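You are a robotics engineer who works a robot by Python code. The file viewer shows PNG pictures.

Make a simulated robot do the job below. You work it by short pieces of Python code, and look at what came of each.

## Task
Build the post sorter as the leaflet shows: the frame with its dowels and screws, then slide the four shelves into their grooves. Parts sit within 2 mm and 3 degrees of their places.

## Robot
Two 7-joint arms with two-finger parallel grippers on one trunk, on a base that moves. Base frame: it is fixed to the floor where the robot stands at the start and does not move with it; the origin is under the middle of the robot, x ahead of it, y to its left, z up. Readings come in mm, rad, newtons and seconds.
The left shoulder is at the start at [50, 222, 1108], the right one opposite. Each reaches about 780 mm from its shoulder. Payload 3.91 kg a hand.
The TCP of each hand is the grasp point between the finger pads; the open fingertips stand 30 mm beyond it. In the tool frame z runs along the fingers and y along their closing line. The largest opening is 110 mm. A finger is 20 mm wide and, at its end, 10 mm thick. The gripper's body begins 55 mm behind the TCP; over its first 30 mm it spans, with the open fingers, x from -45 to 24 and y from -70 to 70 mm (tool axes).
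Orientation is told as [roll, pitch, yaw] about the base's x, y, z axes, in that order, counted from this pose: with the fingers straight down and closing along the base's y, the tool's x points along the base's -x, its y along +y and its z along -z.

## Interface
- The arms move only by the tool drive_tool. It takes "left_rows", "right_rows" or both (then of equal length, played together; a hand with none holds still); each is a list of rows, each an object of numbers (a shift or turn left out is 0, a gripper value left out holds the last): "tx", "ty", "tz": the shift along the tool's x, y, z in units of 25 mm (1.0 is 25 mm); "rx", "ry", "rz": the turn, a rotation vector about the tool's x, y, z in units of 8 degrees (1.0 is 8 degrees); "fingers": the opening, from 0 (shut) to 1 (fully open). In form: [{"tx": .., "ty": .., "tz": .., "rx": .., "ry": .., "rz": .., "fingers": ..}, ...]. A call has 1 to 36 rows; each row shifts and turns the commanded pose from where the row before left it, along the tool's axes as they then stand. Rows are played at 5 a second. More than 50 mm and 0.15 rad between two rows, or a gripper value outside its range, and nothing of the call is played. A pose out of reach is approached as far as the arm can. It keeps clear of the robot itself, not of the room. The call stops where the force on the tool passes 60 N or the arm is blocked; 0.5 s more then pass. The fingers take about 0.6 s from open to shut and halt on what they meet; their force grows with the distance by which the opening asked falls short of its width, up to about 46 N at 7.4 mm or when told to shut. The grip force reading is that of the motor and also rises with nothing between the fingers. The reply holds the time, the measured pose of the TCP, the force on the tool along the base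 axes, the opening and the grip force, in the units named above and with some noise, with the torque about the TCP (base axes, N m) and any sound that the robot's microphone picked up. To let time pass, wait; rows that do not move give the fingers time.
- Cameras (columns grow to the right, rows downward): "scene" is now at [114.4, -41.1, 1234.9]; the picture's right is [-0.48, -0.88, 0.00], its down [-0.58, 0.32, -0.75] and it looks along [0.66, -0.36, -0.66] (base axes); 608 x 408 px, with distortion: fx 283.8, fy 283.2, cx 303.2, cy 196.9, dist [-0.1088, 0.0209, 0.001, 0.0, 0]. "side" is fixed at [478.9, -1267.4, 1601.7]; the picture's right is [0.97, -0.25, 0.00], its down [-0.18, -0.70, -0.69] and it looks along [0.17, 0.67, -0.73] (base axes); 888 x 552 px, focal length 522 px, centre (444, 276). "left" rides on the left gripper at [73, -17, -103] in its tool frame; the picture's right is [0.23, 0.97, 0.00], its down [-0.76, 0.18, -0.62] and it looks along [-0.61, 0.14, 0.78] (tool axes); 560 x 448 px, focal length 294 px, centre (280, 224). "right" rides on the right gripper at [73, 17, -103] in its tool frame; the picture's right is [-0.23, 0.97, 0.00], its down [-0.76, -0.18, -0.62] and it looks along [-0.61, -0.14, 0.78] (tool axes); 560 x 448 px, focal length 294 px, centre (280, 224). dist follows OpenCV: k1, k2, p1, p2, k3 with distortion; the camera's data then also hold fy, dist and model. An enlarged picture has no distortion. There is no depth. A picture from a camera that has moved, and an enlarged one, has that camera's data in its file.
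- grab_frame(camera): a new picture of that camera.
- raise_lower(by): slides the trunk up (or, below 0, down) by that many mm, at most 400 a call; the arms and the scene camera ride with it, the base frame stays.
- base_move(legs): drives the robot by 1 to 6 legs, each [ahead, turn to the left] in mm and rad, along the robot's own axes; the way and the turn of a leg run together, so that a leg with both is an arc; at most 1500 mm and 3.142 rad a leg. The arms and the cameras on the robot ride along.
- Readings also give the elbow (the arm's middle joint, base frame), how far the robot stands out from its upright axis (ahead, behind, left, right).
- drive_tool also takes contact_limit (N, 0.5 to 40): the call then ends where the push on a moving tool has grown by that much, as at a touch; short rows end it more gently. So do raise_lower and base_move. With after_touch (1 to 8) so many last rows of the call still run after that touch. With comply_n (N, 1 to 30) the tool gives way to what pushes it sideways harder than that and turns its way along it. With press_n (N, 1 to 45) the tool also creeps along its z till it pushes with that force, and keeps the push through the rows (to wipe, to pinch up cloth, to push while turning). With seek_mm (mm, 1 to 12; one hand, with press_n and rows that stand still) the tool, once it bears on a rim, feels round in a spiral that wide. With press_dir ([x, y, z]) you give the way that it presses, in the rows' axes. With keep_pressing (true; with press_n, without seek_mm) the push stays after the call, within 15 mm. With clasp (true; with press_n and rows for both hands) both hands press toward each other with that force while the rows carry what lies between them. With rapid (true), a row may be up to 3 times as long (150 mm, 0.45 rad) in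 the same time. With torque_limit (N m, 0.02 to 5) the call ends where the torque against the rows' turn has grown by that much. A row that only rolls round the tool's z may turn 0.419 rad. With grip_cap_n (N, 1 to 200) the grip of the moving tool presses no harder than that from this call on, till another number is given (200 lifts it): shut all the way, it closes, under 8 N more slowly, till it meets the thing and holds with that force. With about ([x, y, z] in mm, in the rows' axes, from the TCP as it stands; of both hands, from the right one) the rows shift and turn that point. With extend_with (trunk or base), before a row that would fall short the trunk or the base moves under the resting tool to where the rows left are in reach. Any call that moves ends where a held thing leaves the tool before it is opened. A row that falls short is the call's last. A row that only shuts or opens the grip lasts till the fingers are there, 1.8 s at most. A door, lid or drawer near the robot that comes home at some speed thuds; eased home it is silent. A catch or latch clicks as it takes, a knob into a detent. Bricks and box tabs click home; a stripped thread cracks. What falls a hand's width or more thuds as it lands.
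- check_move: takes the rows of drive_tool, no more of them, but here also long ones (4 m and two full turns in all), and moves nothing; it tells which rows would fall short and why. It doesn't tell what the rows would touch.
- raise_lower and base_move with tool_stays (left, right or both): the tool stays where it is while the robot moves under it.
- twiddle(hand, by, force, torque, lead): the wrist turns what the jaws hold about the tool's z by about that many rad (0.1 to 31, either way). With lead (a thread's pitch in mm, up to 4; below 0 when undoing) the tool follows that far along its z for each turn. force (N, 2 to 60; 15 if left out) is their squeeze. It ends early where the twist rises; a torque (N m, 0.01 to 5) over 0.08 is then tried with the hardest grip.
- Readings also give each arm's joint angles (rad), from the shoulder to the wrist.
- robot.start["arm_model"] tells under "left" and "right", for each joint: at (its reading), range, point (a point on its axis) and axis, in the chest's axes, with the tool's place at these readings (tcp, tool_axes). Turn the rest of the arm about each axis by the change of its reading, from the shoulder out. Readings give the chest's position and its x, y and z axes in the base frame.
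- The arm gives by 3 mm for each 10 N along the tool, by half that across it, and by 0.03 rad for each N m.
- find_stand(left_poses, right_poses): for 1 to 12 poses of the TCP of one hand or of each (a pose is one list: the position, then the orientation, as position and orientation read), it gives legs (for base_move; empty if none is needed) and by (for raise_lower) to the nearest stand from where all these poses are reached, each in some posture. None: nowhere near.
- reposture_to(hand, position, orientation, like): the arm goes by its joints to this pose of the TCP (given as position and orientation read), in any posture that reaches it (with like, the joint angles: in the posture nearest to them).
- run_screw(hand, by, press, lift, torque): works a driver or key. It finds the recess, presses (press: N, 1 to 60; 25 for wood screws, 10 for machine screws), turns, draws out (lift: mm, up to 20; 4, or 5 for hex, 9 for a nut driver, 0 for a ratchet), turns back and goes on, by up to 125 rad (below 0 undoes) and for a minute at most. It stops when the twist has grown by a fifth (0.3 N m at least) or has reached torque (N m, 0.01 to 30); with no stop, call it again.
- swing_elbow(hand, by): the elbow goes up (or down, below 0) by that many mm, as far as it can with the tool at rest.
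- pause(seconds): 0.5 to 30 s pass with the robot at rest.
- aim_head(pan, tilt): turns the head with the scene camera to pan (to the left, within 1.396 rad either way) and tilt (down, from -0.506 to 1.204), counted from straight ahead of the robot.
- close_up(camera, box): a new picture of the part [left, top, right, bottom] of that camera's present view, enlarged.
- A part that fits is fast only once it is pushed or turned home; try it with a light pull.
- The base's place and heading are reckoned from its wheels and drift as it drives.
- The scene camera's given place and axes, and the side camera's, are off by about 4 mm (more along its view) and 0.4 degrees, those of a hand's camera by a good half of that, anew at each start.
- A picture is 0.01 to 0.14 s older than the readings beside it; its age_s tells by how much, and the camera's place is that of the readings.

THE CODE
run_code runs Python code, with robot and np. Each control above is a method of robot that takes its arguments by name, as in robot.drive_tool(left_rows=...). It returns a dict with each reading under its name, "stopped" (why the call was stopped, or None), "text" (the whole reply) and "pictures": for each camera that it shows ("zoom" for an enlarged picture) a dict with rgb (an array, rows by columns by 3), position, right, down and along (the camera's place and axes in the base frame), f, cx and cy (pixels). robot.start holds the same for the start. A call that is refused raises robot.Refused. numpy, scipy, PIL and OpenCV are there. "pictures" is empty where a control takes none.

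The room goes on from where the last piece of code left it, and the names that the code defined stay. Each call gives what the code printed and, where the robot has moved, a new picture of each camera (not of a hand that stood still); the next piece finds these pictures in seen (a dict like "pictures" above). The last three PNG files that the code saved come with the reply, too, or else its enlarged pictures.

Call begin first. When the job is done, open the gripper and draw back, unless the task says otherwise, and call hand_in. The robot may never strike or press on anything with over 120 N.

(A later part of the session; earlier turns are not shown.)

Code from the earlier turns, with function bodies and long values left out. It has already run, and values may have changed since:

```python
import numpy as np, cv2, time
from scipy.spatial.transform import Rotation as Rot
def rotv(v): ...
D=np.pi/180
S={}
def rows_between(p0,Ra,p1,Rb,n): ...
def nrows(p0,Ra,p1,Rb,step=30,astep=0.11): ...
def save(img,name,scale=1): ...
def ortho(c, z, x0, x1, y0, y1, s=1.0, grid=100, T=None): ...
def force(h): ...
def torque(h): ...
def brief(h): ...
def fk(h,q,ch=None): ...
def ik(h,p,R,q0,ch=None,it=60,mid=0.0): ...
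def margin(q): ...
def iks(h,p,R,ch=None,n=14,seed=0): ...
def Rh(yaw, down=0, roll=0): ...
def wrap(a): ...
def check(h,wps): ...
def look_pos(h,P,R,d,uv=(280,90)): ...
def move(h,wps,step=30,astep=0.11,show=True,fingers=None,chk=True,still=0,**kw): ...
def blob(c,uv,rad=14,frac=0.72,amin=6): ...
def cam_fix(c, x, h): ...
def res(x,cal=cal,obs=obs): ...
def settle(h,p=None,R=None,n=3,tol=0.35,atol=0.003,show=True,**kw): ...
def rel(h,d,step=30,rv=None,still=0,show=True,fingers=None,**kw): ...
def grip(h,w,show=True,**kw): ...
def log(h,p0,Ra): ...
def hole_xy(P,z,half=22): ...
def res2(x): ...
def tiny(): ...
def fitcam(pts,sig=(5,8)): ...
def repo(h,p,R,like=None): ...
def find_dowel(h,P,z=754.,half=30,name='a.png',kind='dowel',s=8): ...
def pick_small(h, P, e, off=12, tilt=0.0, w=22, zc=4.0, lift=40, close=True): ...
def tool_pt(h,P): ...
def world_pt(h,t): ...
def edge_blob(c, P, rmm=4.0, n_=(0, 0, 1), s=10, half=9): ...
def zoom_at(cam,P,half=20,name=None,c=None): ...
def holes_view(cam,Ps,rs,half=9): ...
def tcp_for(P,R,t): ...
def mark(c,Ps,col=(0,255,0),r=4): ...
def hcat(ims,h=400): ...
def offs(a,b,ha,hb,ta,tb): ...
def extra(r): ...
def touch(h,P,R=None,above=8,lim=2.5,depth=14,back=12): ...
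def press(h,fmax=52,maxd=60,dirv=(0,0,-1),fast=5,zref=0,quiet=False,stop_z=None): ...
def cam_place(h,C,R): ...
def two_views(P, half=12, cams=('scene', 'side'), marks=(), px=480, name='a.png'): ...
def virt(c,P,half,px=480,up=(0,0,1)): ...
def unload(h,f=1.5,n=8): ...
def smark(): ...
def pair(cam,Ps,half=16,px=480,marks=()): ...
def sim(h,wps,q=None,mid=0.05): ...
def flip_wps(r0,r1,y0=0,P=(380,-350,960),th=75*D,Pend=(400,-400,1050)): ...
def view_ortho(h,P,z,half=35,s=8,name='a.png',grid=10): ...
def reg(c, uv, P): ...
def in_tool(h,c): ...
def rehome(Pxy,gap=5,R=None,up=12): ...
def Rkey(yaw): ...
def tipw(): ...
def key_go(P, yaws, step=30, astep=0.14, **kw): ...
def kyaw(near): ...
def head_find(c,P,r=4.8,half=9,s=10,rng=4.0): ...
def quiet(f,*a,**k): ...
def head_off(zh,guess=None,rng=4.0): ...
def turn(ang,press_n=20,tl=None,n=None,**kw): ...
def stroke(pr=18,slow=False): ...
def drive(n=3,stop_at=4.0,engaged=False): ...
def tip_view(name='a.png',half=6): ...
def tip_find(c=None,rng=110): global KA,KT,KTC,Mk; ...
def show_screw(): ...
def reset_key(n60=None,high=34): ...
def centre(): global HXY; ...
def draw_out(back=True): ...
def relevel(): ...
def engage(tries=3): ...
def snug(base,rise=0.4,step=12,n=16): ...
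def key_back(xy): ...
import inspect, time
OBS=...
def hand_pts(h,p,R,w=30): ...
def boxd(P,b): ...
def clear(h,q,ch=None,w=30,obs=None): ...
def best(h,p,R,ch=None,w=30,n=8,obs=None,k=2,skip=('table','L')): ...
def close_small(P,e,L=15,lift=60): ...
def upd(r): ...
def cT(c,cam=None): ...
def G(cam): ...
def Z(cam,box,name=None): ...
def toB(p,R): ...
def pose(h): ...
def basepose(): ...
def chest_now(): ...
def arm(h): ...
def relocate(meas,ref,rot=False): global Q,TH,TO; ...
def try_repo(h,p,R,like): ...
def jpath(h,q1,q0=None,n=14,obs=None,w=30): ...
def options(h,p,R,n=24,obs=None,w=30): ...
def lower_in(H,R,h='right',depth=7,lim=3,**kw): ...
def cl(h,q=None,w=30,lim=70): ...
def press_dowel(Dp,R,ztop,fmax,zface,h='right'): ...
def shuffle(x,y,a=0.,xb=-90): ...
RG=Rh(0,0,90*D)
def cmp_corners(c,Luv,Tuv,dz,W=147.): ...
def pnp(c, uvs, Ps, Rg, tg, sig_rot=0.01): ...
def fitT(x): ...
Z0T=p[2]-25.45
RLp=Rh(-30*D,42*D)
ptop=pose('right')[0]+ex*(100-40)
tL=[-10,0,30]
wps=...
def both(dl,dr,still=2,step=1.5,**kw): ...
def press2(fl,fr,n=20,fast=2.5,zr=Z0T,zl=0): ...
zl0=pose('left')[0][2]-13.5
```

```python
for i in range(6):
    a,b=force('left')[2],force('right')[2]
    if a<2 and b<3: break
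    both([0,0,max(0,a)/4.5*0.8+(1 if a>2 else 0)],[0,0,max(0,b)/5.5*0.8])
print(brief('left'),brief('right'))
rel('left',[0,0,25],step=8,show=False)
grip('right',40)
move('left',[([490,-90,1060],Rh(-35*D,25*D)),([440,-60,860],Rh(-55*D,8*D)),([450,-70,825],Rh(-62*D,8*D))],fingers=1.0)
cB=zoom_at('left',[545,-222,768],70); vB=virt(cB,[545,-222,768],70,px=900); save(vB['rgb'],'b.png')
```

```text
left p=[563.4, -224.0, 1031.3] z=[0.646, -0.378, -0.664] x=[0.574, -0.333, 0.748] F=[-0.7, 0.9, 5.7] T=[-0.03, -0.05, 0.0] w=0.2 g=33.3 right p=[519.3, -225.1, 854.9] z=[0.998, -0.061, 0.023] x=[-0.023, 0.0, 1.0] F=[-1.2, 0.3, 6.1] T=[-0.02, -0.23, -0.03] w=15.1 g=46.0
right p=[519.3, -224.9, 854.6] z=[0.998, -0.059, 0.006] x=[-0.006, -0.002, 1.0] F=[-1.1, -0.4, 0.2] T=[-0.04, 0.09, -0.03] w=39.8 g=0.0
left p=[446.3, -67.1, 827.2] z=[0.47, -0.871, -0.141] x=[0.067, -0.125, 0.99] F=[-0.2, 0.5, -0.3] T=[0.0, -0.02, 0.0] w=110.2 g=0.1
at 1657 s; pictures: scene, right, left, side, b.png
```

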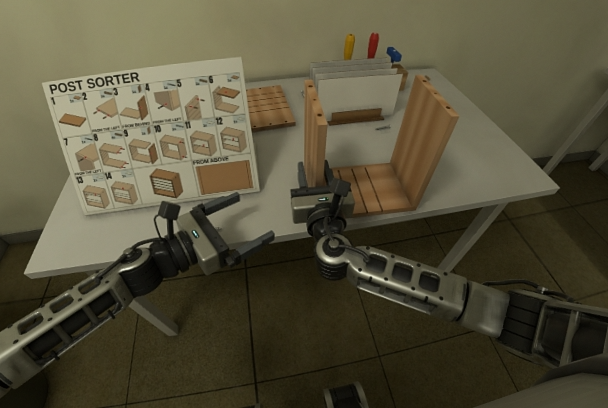

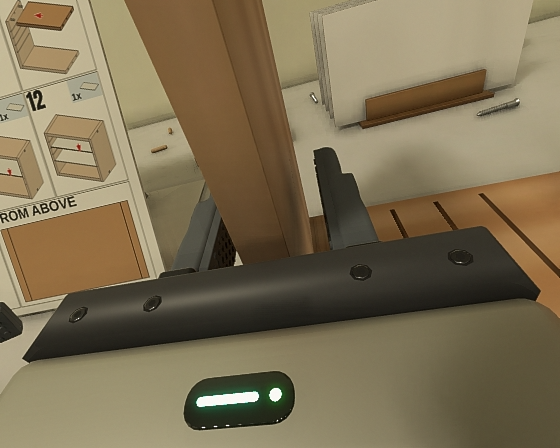

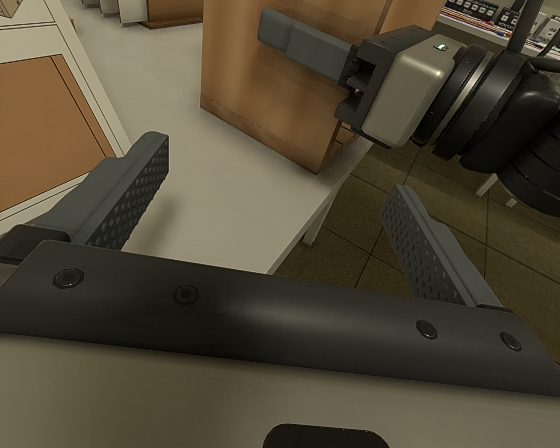

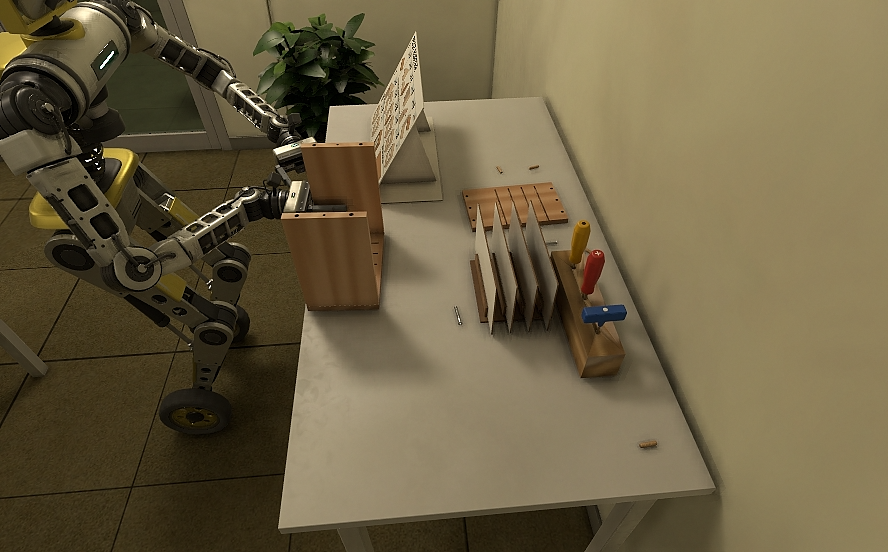

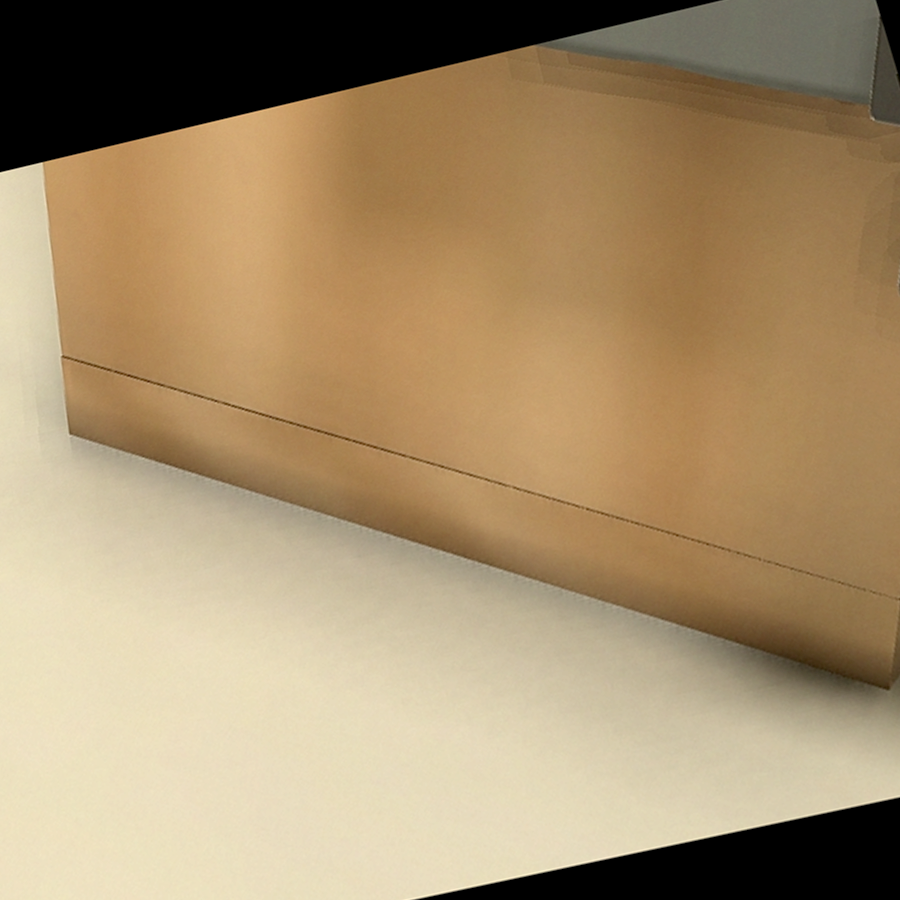

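```python
move('left',[([380,20,900],Rh(-30*D,15*D))],show=False)
cs=G('scene'); save(ortho(cs,764.7,380,700,-520,-150,2.5,20),'a.png')
def flip_path(y0,P,Pend,r0=90,r1=-90,th=75*D,z0=757.5,x0=415):
    w=[([x0,y0,z0],Rh(0,0,r0*D)),([x0,y0,z0+60],Rh(0,0,r0*D)),([(x0+P[0])/2,(y0+P[1])/2,(z0+60+P[2])/2+20],Rh(0,th/2,r0*D)),(P,Rh(0,th,r0*D))]
    for k in (1,2,3,4): w.append((P,Rh(0,th,(r0+(r1-r0)*k/4)*D)))
    w+=[([P[0],P[1],1060],Rh(0,th/2,r1*D)),([Pend[0],Pend[1],1060],Rh(0,0,r1*D)),(Pend,Rh(0,0,r1*D))]
    return w
q0,e=ik('right',[415,-337,757.5],RG,[-0.37,0.58,-0.6,1.75,-1.82,-0.81,0.65]); print(q0,e)
q=sim('right',flip_path(-337,[500,-420,990],[490,-260,996]),q=q0)
```

```text
[-0.23  0.54 -0.57  1.64 -1.79 -0.69  0.67] 0.09799733351722237
[ 415. -337.  758.] [-0.22  0.54 -0.58  1.64 -1.78 -0.7   0.67] 0.0 elbow [   7. -473.  890.]
[ 415. -337.  818.] [-0.31  0.56 -0.45  1.9  -1.56 -0.6   0.39] 0.0 elbow [ -13. -479.  897.]
[ 458. -378.  924.] [ 0.22  1.01 -0.45  2.27  0.34 -1.16 -0.67] 0.0 elbow [ 102. -576.  990.]
[ 500 -420  990] [ 1.21  1.   -1.    1.72  1.26 -1.64 -0.96] 0.0 elbow [ 216. -569. 1096.]
[ 500 -420  990] [ 1.44  1.05 -1.31  1.72  1.37 -1.51 -1.71] 0.0 elbow [ 212. -577. 1131.]
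[ 500 -420  990] [ 1.59  1.06 -1.5   1.72  1.43 -1.44 -2.48] 0.0 elbow [ 211. -579. 1151.]
[ 500 -420  990] [ 1.92  1.04 -1.94  1.72  1.57 -1.27 -3.  ] 76.3 elbow [ 208. -575. 1197.]
[ 500 -420  990] [ 1.93  1.04 -1.96  1.72  1.57 -1.26 -3.  ] 311.3 elbow [ 208. -575. 1199.]
[ 500 -420 1060] [ 2.76  1.13 -2.57  2.16  1.04 -0.67 -3.  ] 277.9 elbow [ 115. -593. 1268.]
[ 490 -260 1060] [ 1.85  0.71 -2.24  2.3  -0.17 -1.56 -2.64] 0.0 elbow [ 278. -511. 1201.]
[ 490 -260  996] [ 1.6   0.7  -2.21  2.2  -0.37 -1.59 -2.64] 0.0 elbow [ 286. -509. 1142.]
at 1658 s; pictures: scene, left, side, a.png
```

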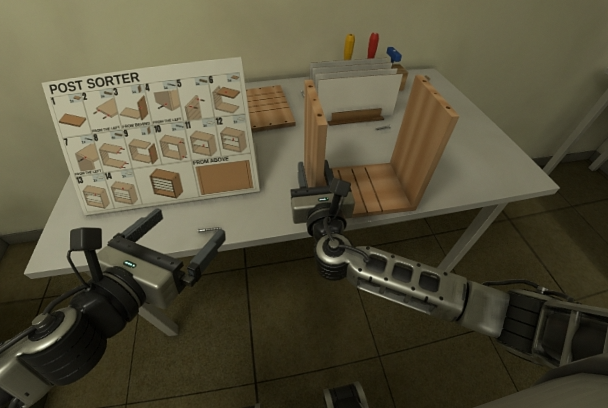

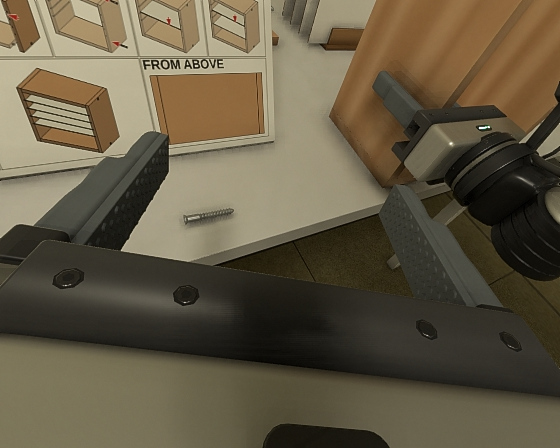

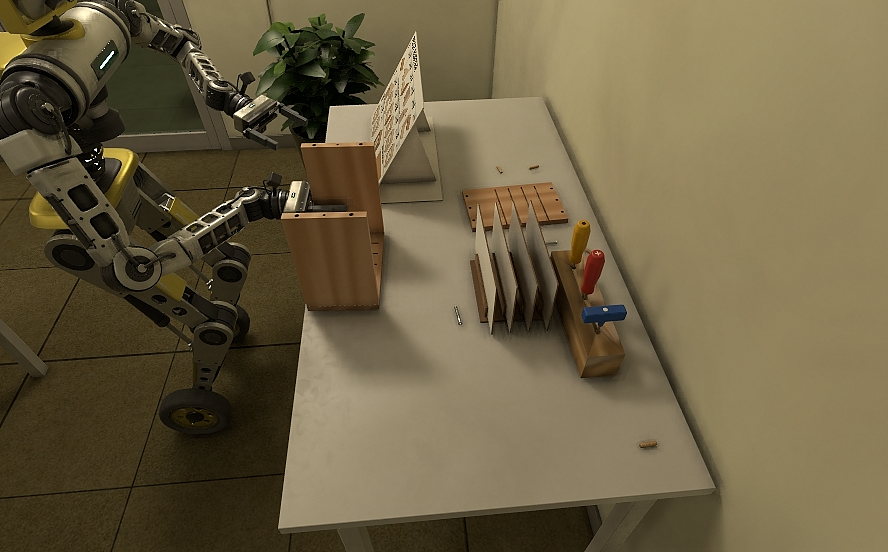

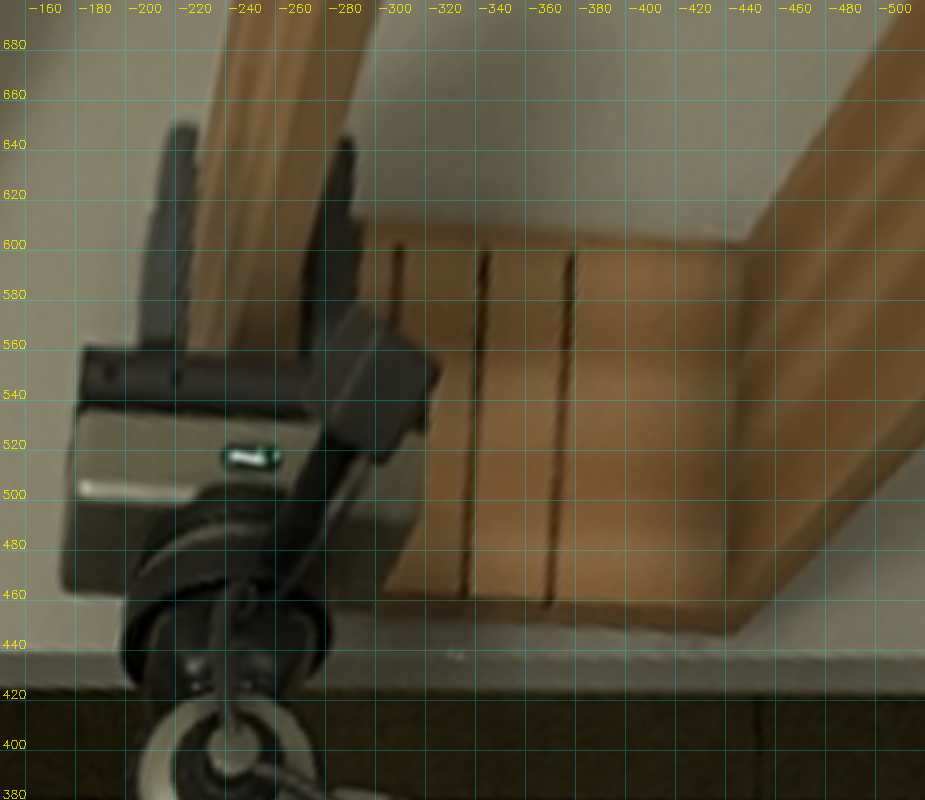

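```python
def simq(h,wps,q,ch=None,mid=0.05):
    worst=0; mg=9; qs=[]
    for p,R in wps:
        p0,Ra=fk(h,q,ch)[:2]; n=nrows(p0,Ra,np.array(p,float),R,50,0.2); rv=Rot.from_matrix(R@Ra.T).as_rotvec()
        for i in range(1,n+1):
            qn,e=ik(h,p0+(np.array(p)-p0)*i/n,rotv(rv*i/n)@Ra,q,ch,it=14,mid=mid); worst=max(worst,e,100*max(0,np.abs(qn-q).max()-0.9)); q=qn; mg=min(mg,margin(q))
        qs.append(np.round(q,2))
        if worst>30: break
    return round(worst,1),round(mg,2),qs
t0=time.time()
for r0 in (90,-90):
    for q0 in iks('right',[415,-337,757.5],Rh(0,0,r0*D),n=14):
        if abs(q0[0]+0.2)>1.3 or q0[1]>1.3: continue
        for dr in (180,-180):
            w,mg,qs=simq('right',flip_path(-337,[500,-400,990],[500,-260,996],r0,r0+dr),q0)
            print(r0,dr,np.round(q0,2),w,mg,len(qs),qs[-1])
print(time.time()-t0)
```

```text
90 180 [ 0.2   0.8  -1.25  1.64 -1.38 -1.13  0.66] 0.0 0.2 11 [ 0.15  0.36 -0.51  2.17 -0.61 -0.85  2.44]
90 -180 [ 0.2   0.8  -1.25  1.64 -1.38 -1.13  0.66] 58.6 0.0 7 [ 1.92  1.   -1.95  1.74  1.57 -1.26 -3.  ]
90 180 [ 0.    0.73 -0.97  1.64 -1.52 -0.97  0.64] 0.0 0.2 11 [ 0.15  0.36 -0.51  2.17 -0.61 -0.85  2.44]
90 -180 [ 0.    0.73 -0.97  1.64 -1.52 -0.97  0.64] 58.6 0.0 7 [ 1.92  1.   -1.95  1.74  1.57 -1.26 -3.  ]
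90 180 [-0.38  0.07 -0.04  1.64  0.19  0.31 -1.71] 0.0 0.14 11 [ 0.15  0.36 -0.5   2.17 -0.61 -0.85  2.43]
90 -180 [-0.38  0.07 -0.04  1.64  0.19  0.31 -1.71] 58.6 0.0 7 [ 1.92  1.   -1.95  1.74  1.57 -1.26 -3.  ]
-90 180 [-0.13  0.65 -0.76  1.64  1.5   0.83  0.64] 261.1 0.0 3 [ 2.09  1.03 -2.57  2.36  2.86  1.01  0.38]
-90 -180 [-0.13  0.65 -0.76  1.64  1.5   0.83  0.64] 261.1 0.0 3 [ 2.09  1.03 -2.57  2.36  2.86  1.01  0.38]
-90 180 [ 0.1   0.77 -1.12  1.64  1.7   1.05  0.65] 261.1 0.0 3 [ 2.09  1.03 -2.57  2.36  2.86  1.01  0.38]
-90 -180 [ 0.1   0.77 -1.12  1.64  1.7   1.05  0.65] 261.1 0.0 3 [ 2.09  1.03 -2.57  2.36  2.86  1.01  0.38]
-90 180 [-0.28  0.45 -0.45  1.64  1.22  0.59  0.72] 261.1 0.0 3 [ 2.09  1.03 -2.57  2.36  2.86  1.01  0.38]
-90 -180 [-0.28  0.45 -0.45  1.64  1.22  0.59  0.72] 261.1 0.0 3 [ 2.09  1.03 -2.57  2.36  2.86  1.01  0.38]
-90 180 [-0.33  0.35 -0.32  1.64 -2.1  -0.49 -2.33] 49.3 0.0 3 [ 0.08  0.63 -0.17  2.27 -2.86  1.31 -1.04]
-90 -180 [-0.33  0.35 -0.32  1.64 -2.1  -0.49 -2.33] 49.3 0.0 3 [ 0.08  0.63 -0.17  2.27 -2.86  1.31 -1.04]
-90 180 [-0.37  0.19 -0.15  1.64  0.63  0.36  1.09] 110.6 0.0 6 [ 0.95 -0.33  0.58  1.74 -0.7  -2.01  2.43]
-90 -180 [-0.37  0.19 -0.15  1.64  0.63  0.36  1.09] 0.0 0.07 11 [ 1.04  0.83 -1.56  2.17 -0.54 -1.36  0.12]
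-90 180 [ 0.51  0.82 -1.69  1.64 -1.2  -1.34 -2.41] 293.4 0.0 4 [ 1.94  0.99 -1.97  1.74  1.57 -1.25 -3.  ]
-90 -180 [ 0.51  0.82 -1.69  1.64 -1.2  -1.34 -2.41] 293.4 0.0 4 [ 1.94  0.99 -1.97  1.74  1.57 -1.25 -3.  ]
4.4517292976379395
at 1658 s; pictures: none, as the robot has not moved
```

```python
p,Rn=pose('right')
grip('right',0)
move('right',[(p+[-35,0,0.5],Rh(-1.7*D,0,0)),(p+[-73,0,0.5],Rh(0,0,0))],step=4,astep=0.01,still=2,contact_limit=14)
grip('right',45)
rel('right',[-95,0,0],step=12)
move('right',[([360,-337,880],Rh(0,25*D,0))]); arm('right')
c=G('right'); save(ortho(c,764.7,370,600,-480,-200,3,20),'a.png'); save(ortho(c,750,370,600,-560,-100,2,20),'b.png')
```

```text
right p=[519.2, -224.8, 852.7] z=[0.998, -0.059, 0.005] x=[-0.005, -0.002, 1.0] F=[-0.3, 0.6, -0.1] T=[0.01, -0.04, -0.02] w=14.9 g=45.8
right p=[446.5, -225.2, 853.8] z=[1.0, 0.003, 0.01] x=[-0.01, -0.001, 1.0] F=[2.7, 0.6, 5.9] T=[-0.08, -0.08, 0.24] w=14.9 g=45.7
right p=[447.0, -225.2, 853.6] z=[1.0, 0.002, 0.013] x=[-0.013, 0.001, 1.0] F=[0.3, 0.2, -0.3] T=[-0.01, 0.02, -0.03] w=44.7 g=0.1
right p=[350.6, -225.2, 850.4] z=[1.0, 0.004, 0.003] x=[-0.003, -0.001, 1.0] F=[-0.1, -0.7, 0.2] T=[-0.0, 0.02, 0.02] w=44.7 g=0.1
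right p=[359.3, -336.3, 878.7] z=[0.907, -0.0, -0.42] x=[0.42, -0.002, 0.907] F=[-0.7, -0.5, -0.4] T=[0.01, 0.0, -0.02] w=44.7 g=0.0
right q [ 0.01  1.13 -0.89  2.46 -0.52 -1.16 -1.65] elbow [  64. -593. 1004.]
at 1668 s; pictures: scene, right, side, a.png, b.png
```

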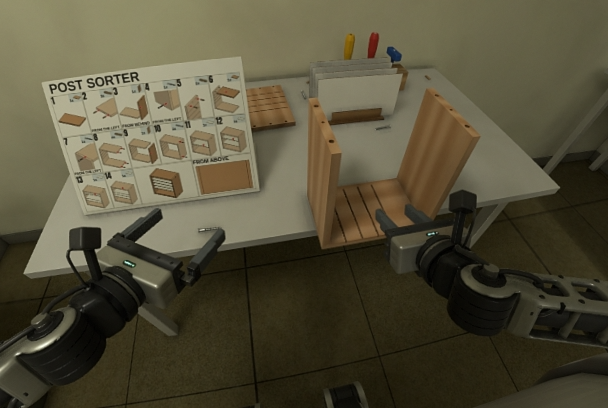

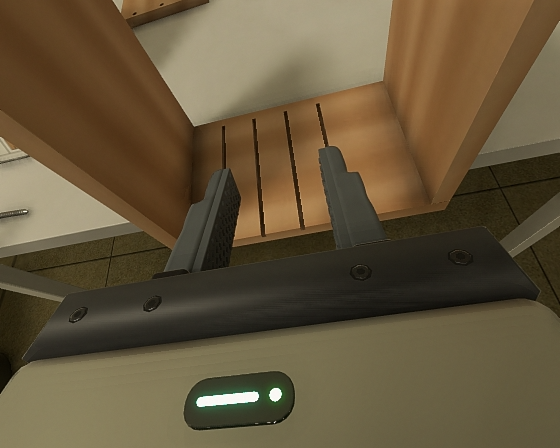

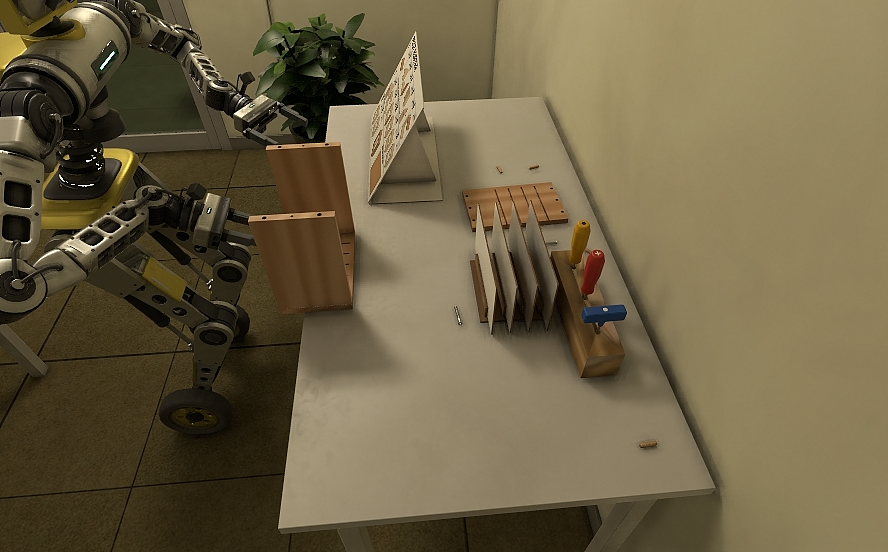

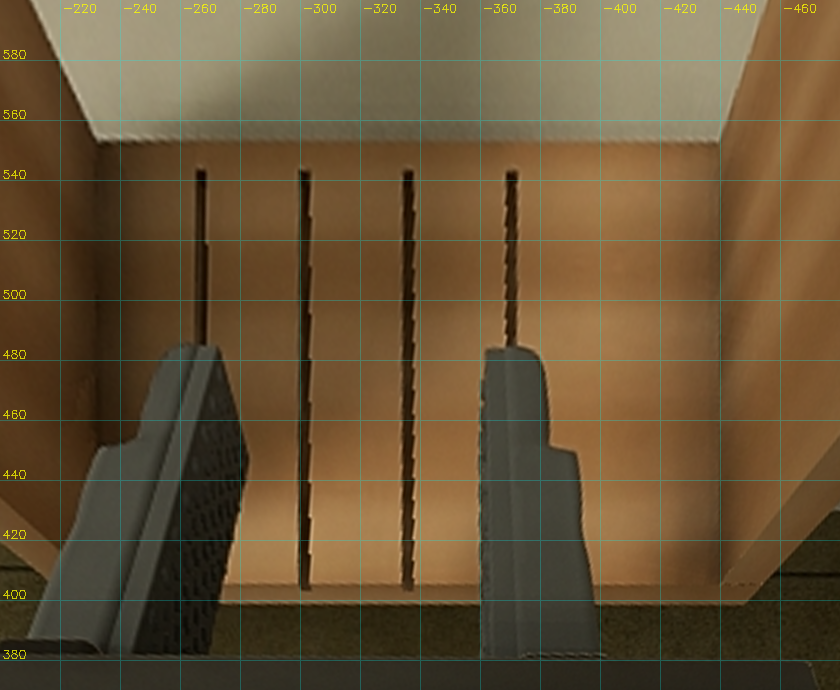

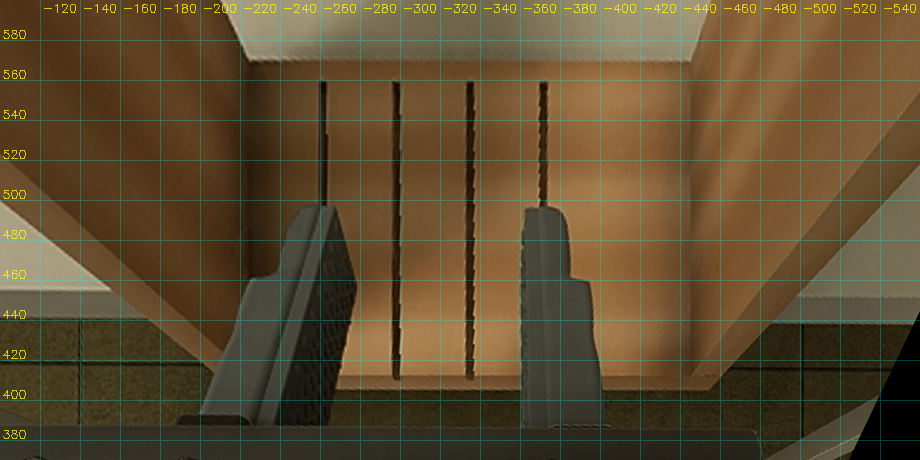

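```python
yU=-336.2
OBS['T']=([405,-233,765],[553,-217,1004]); OBS['B']=([405,-455,750],[553,-439,1004]); OBS['L']=([405,-455,750],[553,-217,765])
move('right',[([350,yU,830],Rh(0,5*D,45*D)),([350,yU,757.5],RG)],fingers=45/110); arm('right')
settle('right',[362,yU,757.5],RG,n=2,tol=0.8,atol=0.006)
r=rel('right',[58,0,0],step=6,contact_limit=3)
settle('right',[420.5,yU,757.5],RG,n=2,tol=0.8,atol=0.006)
FP=flip_path(yU,[500,-390,990],[500,-262,996],90,270,x0=420)
print(check('right',FP[1:])['text'])
zoom_at('right',[430,yU,757],45,name='a.png')
```

```text
right p=[347.5, -338.0, 760.0] z=[1.0, -0.003, -0.009] x=[-0.003, -1.0, -0.0] F=[0.1, -0.2, 0.0] T=[-0.03, -0.01, 0.01] w=44.7 g=0.1
right q [-0.23  0.76 -0.88  1.77 -1.63 -1.02  0.63] elbow [  10. -525.  919.]
settled 1 err [ 0.95 -2.22  0.5 ] 0.0027
right p=[421.0, -335.9, 757.3] z=[1.0, 0.0, 0.0] x=[0.0, -1.0, -0.002] F=[0.4, 0.1, 0.1] T=[-0.01, 0.03, 0.01] w=44.7 g=0.1
settled 0 err [-0.46 -0.35  0.2 ] 0.002
every row is in reach
at 1676 s; pictures: scene, right, side, a.png
```

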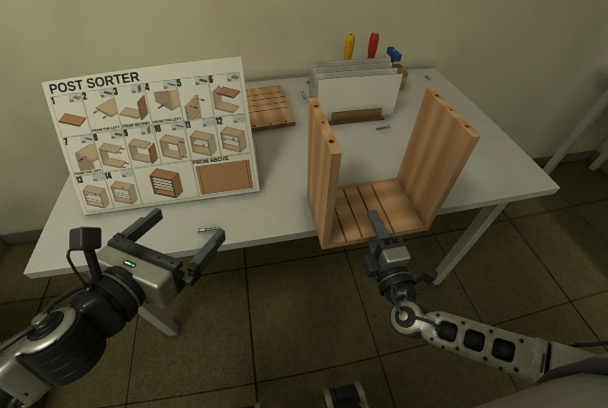

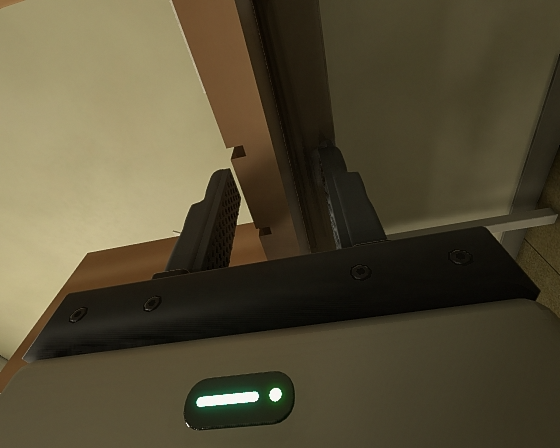

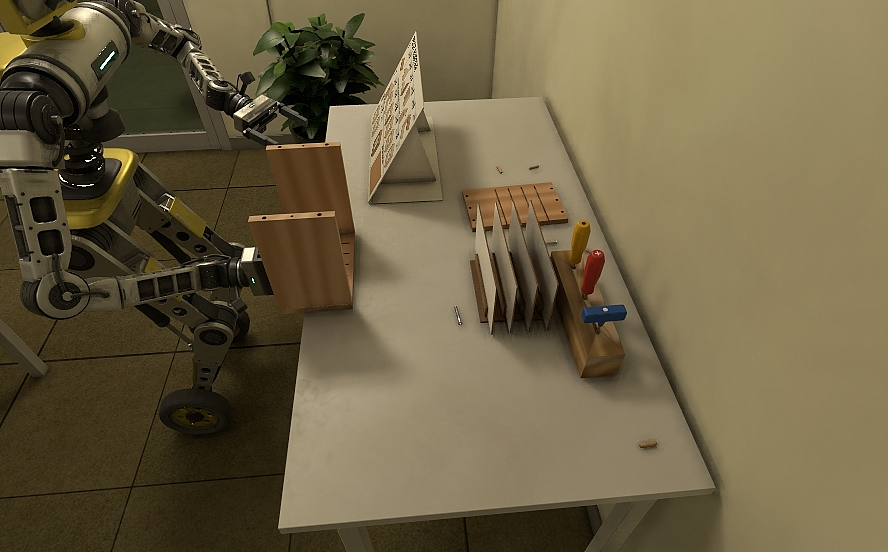

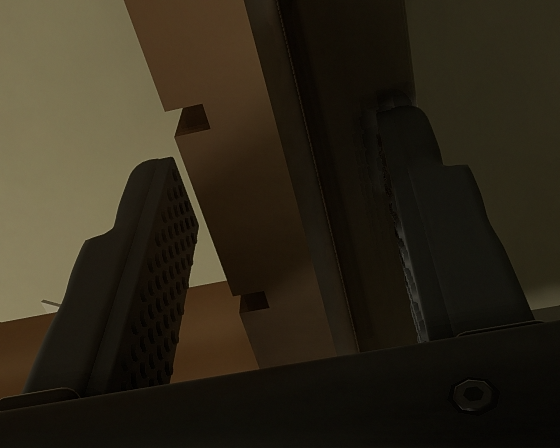

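```python
grip('right',22,show=False); grip('right',0)
rel('right',[0,0,20],step=3,still=2)
move('right',[([450,yU,830],Rh(0,5*D,90*D))],step=10,astep=0.05,still=2)
move('right',[([485,-365,900],Rh(0,37*D,90*D))],step=10,astep=0.05,still=2); arm('right')
```

```text
right p=[418.6, -335.6, 757.4] z=[1.0, 0.0, 0.0] x=[0.0, -1.0, -0.002] F=[-0.8, 0.5, -0.3] T=[0.0, 0.04, 0.01] w=14.5 g=45.9
right p=[420.3, -335.9, 777.5] z=[1.0, 0.001, -0.004] x=[0.001, -1.0, -0.004] F=[0.2, 0.5, -10.8] T=[0.04, 0.66, -0.03] w=14.5 g=46.3
right p=[449.1, -335.4, 831.5] z=[0.996, 0.003, -0.084] x=[0.003, -1.0, 0.001] F=[0.5, 0.3, -12.6] T=[0.05, 0.72, -0.01] w=14.5 g=46.5
right p=[482.9, -364.8, 899.4] z=[0.799, 0.001, -0.601] x=[0.0, -1.0, -0.001] F=[-0.5, 0.8, -10.8] T=[0.06, 1.12, 0.03] w=14.5 g=45.7
right q [ 0.45  1.03 -0.78  2.15  0.26 -1.09 -0.51] elbow [ 133. -579. 1004.]
at 1686 s; pictures: scene, right, side
```

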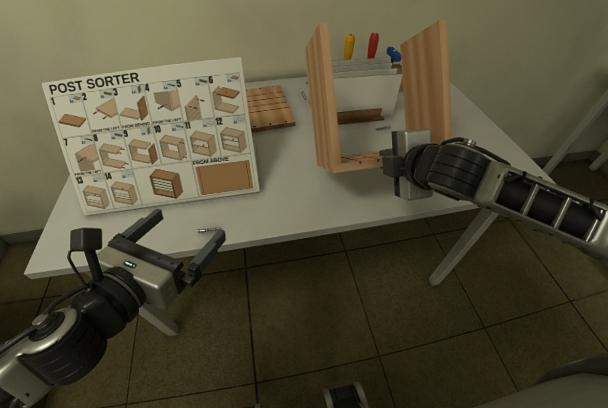

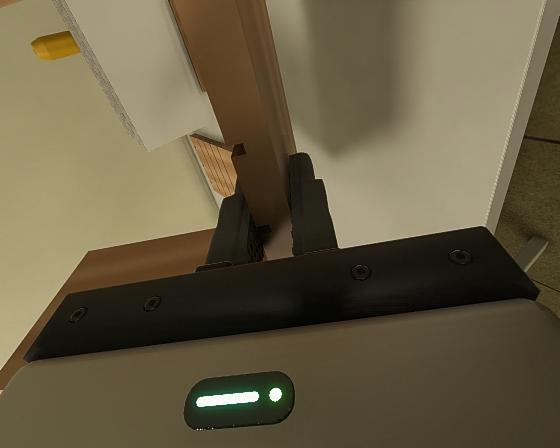

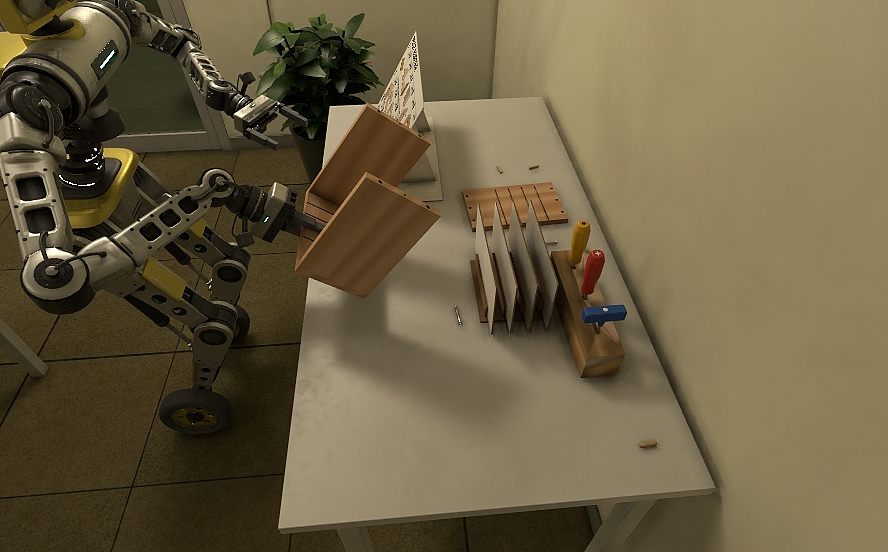

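```python
PF=[500,-390,990]
move('right',[(PF,Rh(0,75*D,90*D))],step=10,astep=0.05,still=1); arm('right')
move('right',[(PF,Rh(0,75*D,135*D)),(PF,Rh(0,75*D,180*D))],step=10,astep=0.06,still=2); arm('right')
```

```text
right p=[502.5, -390.7, 990.7] z=[0.257, -0.001, -0.966] x=[0.0, -1.0, 0.001] F=[-0.2, 0.1, -11.9] T=[-0.01, 1.07, -0.01] w=14.6 g=46.0
right q [ 1.04  0.84 -0.75  1.74  1.1  -1.81 -0.94] elbow [ 238. -543. 1053.]
right p=[499.7, -389.4, 988.7] z=[0.281, 0.017, -0.96] x=[-0.96, 0.005, -0.281] F=[0.6, 0.1, -11.5] T=[0.94, 0.13, 0.0] w=14.6 g=46.3
right q [ 1.02  0.85 -0.73  1.77  1.1  -1.79  0.64] elbow [ 233. -547. 1052.]
at 1696 s; pictures: scene, right, side
```

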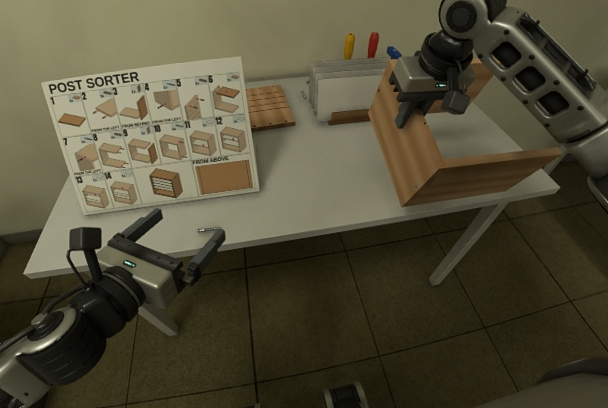

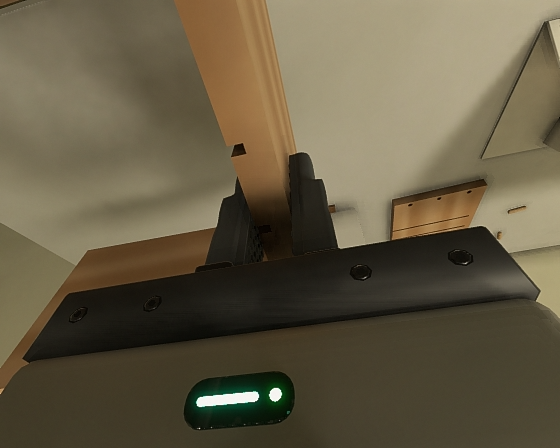

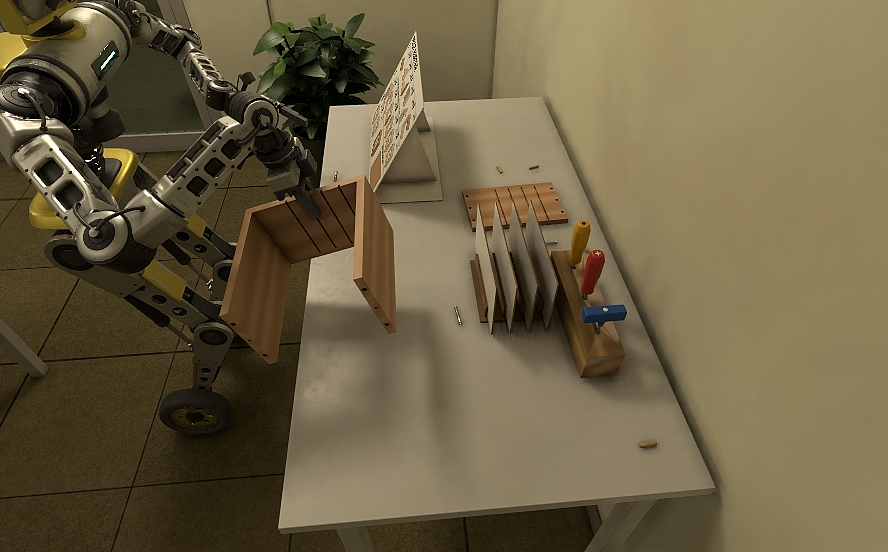

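```python
r=upd(robot.swing_elbow(hand='right',by=50)); arm('right')
move('right',[(PF,Rh(0,75*D,225*D)),(PF,Rh(0,75*D,270*D))],step=10,astep=0.06,still=1); arm('right')
wps=[([500,-385,1045],Rh(0,55*D,270*D)),([500,-380,1065],Rh(0,30*D,270*D)),([500,-340,1055],Rh(0,0,270*D))]
print(check('right',wps)['text']); q=sim('right',wps)
```

```text
right q [ 1.03  0.86 -0.74  1.77  1.11 -1.78  0.65] elbow [ 231. -548. 1053.]
right p=[500.2, -390.7, 989.0] z=[0.261, -0.027, -0.965] x=[-0.004, 1.0, -0.029] F=[0.6, -1.2, -11.2] T=[-0.02, -0.7, -0.02] w=14.5 g=46.6
right q [ 1.06  0.84 -0.77  1.75  1.08 -1.83  2.21] elbow [ 238. -540. 1056.]
every row is in reach
[ 500 -385 1045] [ 1.05  0.97 -0.71  2.    1.   -1.63  2.32] 0.0 elbow [ 212. -569. 1068.]
[ 500 -380 1065] [ 0.63  0.92 -0.38  2.25  0.57 -1.41  2.32] 0.0 elbow [ 175. -564. 1006.]
[ 500 -340 1055] [ 0.17  0.5  -0.23  2.3  -0.18 -0.89  2.22] 0.0 elbow [ 114. -470.  889.]
at 1704 s; pictures: scene, right, side
```

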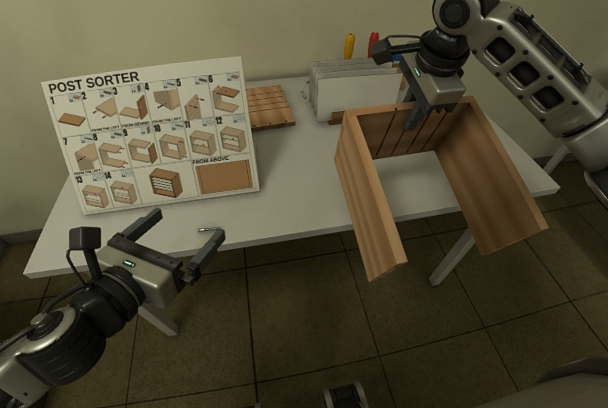

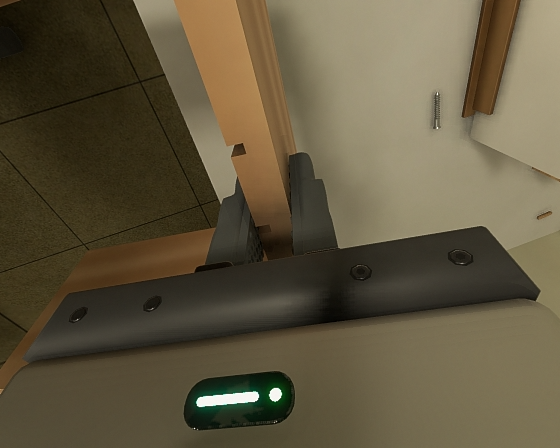

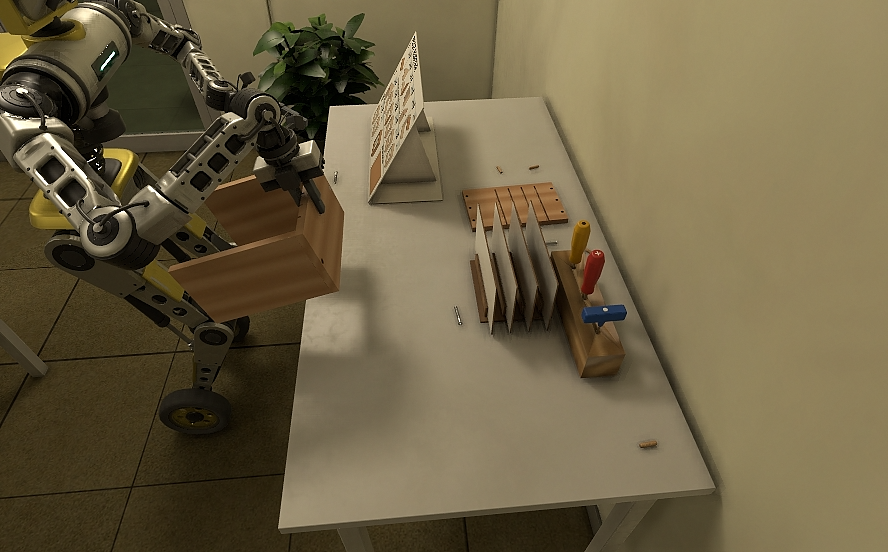

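```python
move('right',wps,step=10,astep=0.05,still=1); arm('right')
RI2=Rh(0,0,270*D)
move('right',[([486,-270,1020],RI2)],step=10,show=False)
settle('right',[486,-270,1008],RI2,n=3,tol=1.2,atol=0.005)
rel('right',[0,0,-18],step=1.2,contact_limit=7,still=2)
zoom_at('side',[540,-330,850],180,name='a.png')
```

```text
right p=[500.8, -340.5, 1057.4] z=[1.0, -0.006, -0.026] x=[0.006, 1.0, 0.017] F=[0.3, 0.7, -10.7] T=[-0.04, 0.62, -0.02] w=14.5 g=45.5
right q [ 0.37  0.86 -0.53  2.3  -0.26 -1.01  2.68] elbow [ 137. -550.  964.]
settled 2 err [ 1.22 -0.86  1.9 ] 0.0086
STOP stopped in row 13 (right hand): the force on the tool changed by as much as was asked; the commanded pose now lies on the row's line, as far along as the tool got
right p=[484.9, -269.7, 996.1] z=[1.0, 0.005, 0.002] x=[-0.005, 1.0, -0.003] F=[-0.1, 0.1, -5.1] T=[-0.06, 0.48, -0.03] w=14.5 g=46.4
at 1718 s; pictures: scene, right, side, a.png
```

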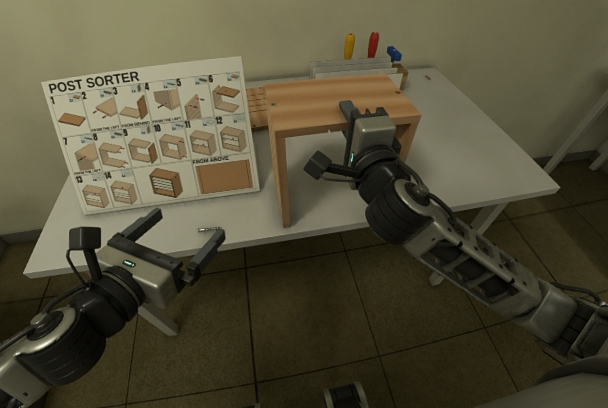

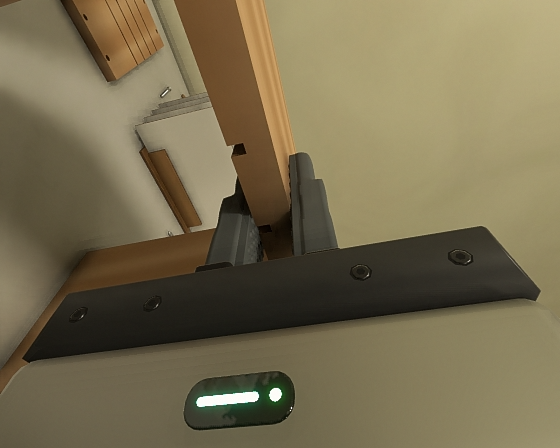

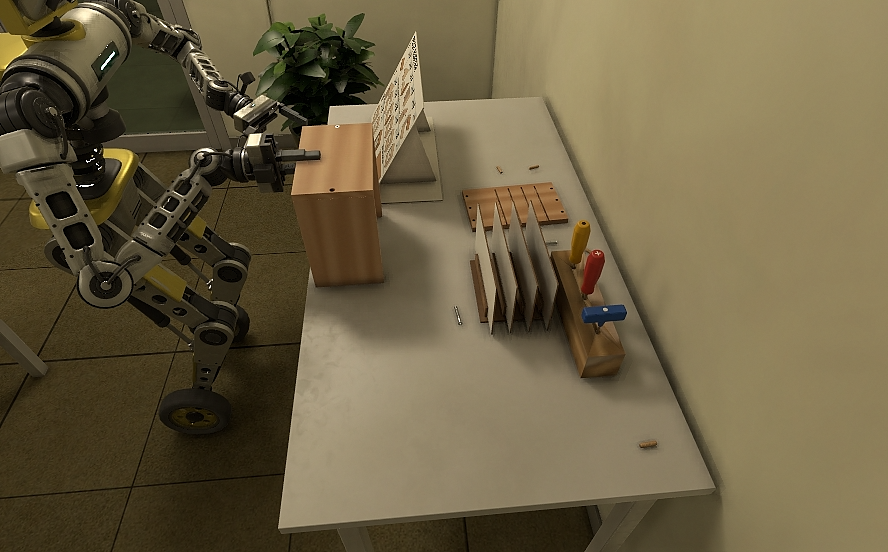

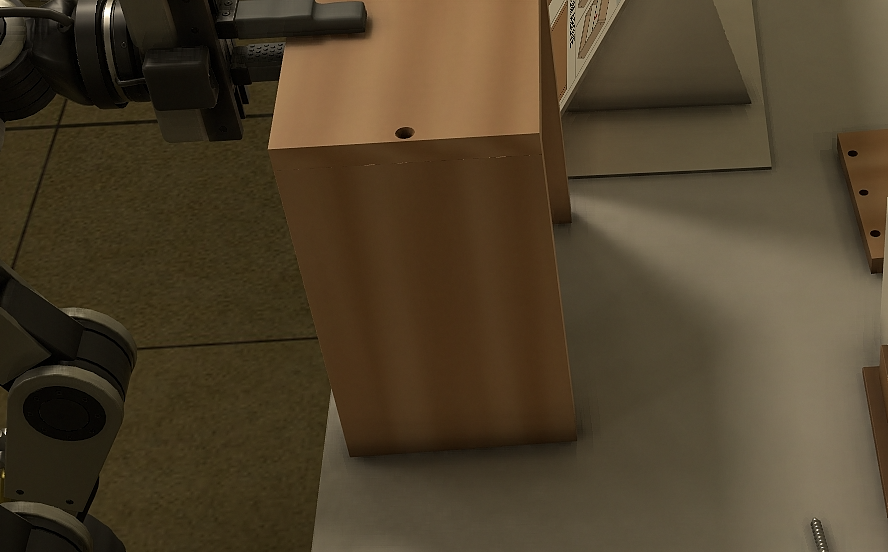

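```python
rel('right',[0,0,-1],step=1,still=1,show=False)
grip('right',45); rel('right',[-65,0,0],step=10)
for k in ('T','B','L'): OBS.pop(k)
OBS['U']=([468,-390,750],[618,-150,1004])
move('right',[([430,-290,1130],Rh(0,10*D,270*D))],show=False)
r=upd(robot.raise_lower(by=S['trunk travel left (down, up)'][1]-5)); arm('right')
RH_=Rh(0,25*D); pH=np.array([500,-400,1225.])
qs=options('right',pH,RH_)
```

```text
right p=[486.5, -270.0, 995.0] z=[1.0, 0.005, 0.002] x=[-0.005, 1.0, -0.003] F=[0.6, -0.8, -0.4] T=[-0.0, 0.02, -0.02] w=45.0 g=0.1
right p=[420.9, -270.7, 994.1] z=[1.0, 0.008, -0.007] x=[-0.008, 1.0, 0.003] F=[0.5, -0.9, 0.0] T=[0.02, 0.0, 0.01] w=45.0 g=0.1
CHECK: right hand would fall short: row 1 (row 1: joint 4 at its end (1 is at the shoulder); short by 101.0 mm and 0.122 rad; the last pose is in reach with the trunk moved by -100.0 mm; with extend_with the robot looks for a place from which the rows are in reach)
Traceback (most recent call last):
  File "code184", line 5, in <module>
    move('right',[([430,-290,1130],Rh(0,10*D,270*D))],show=False)
    ~~~~^^^^^^^^^^^^^^^^^^^^^^^^^^^^^^^^^^^^^^^^^^^^^^^^^^^^^^^^^
  File "code17", line 20, in move
    if chk!='warn': raise RuntimeError('not reachable')
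                    ^^^^^^^^^^^^^^^^^^^^^^^^^^^^^^^^^^^
RuntimeError: not reachable
at 1722 s; pictures: scene, right, side
```

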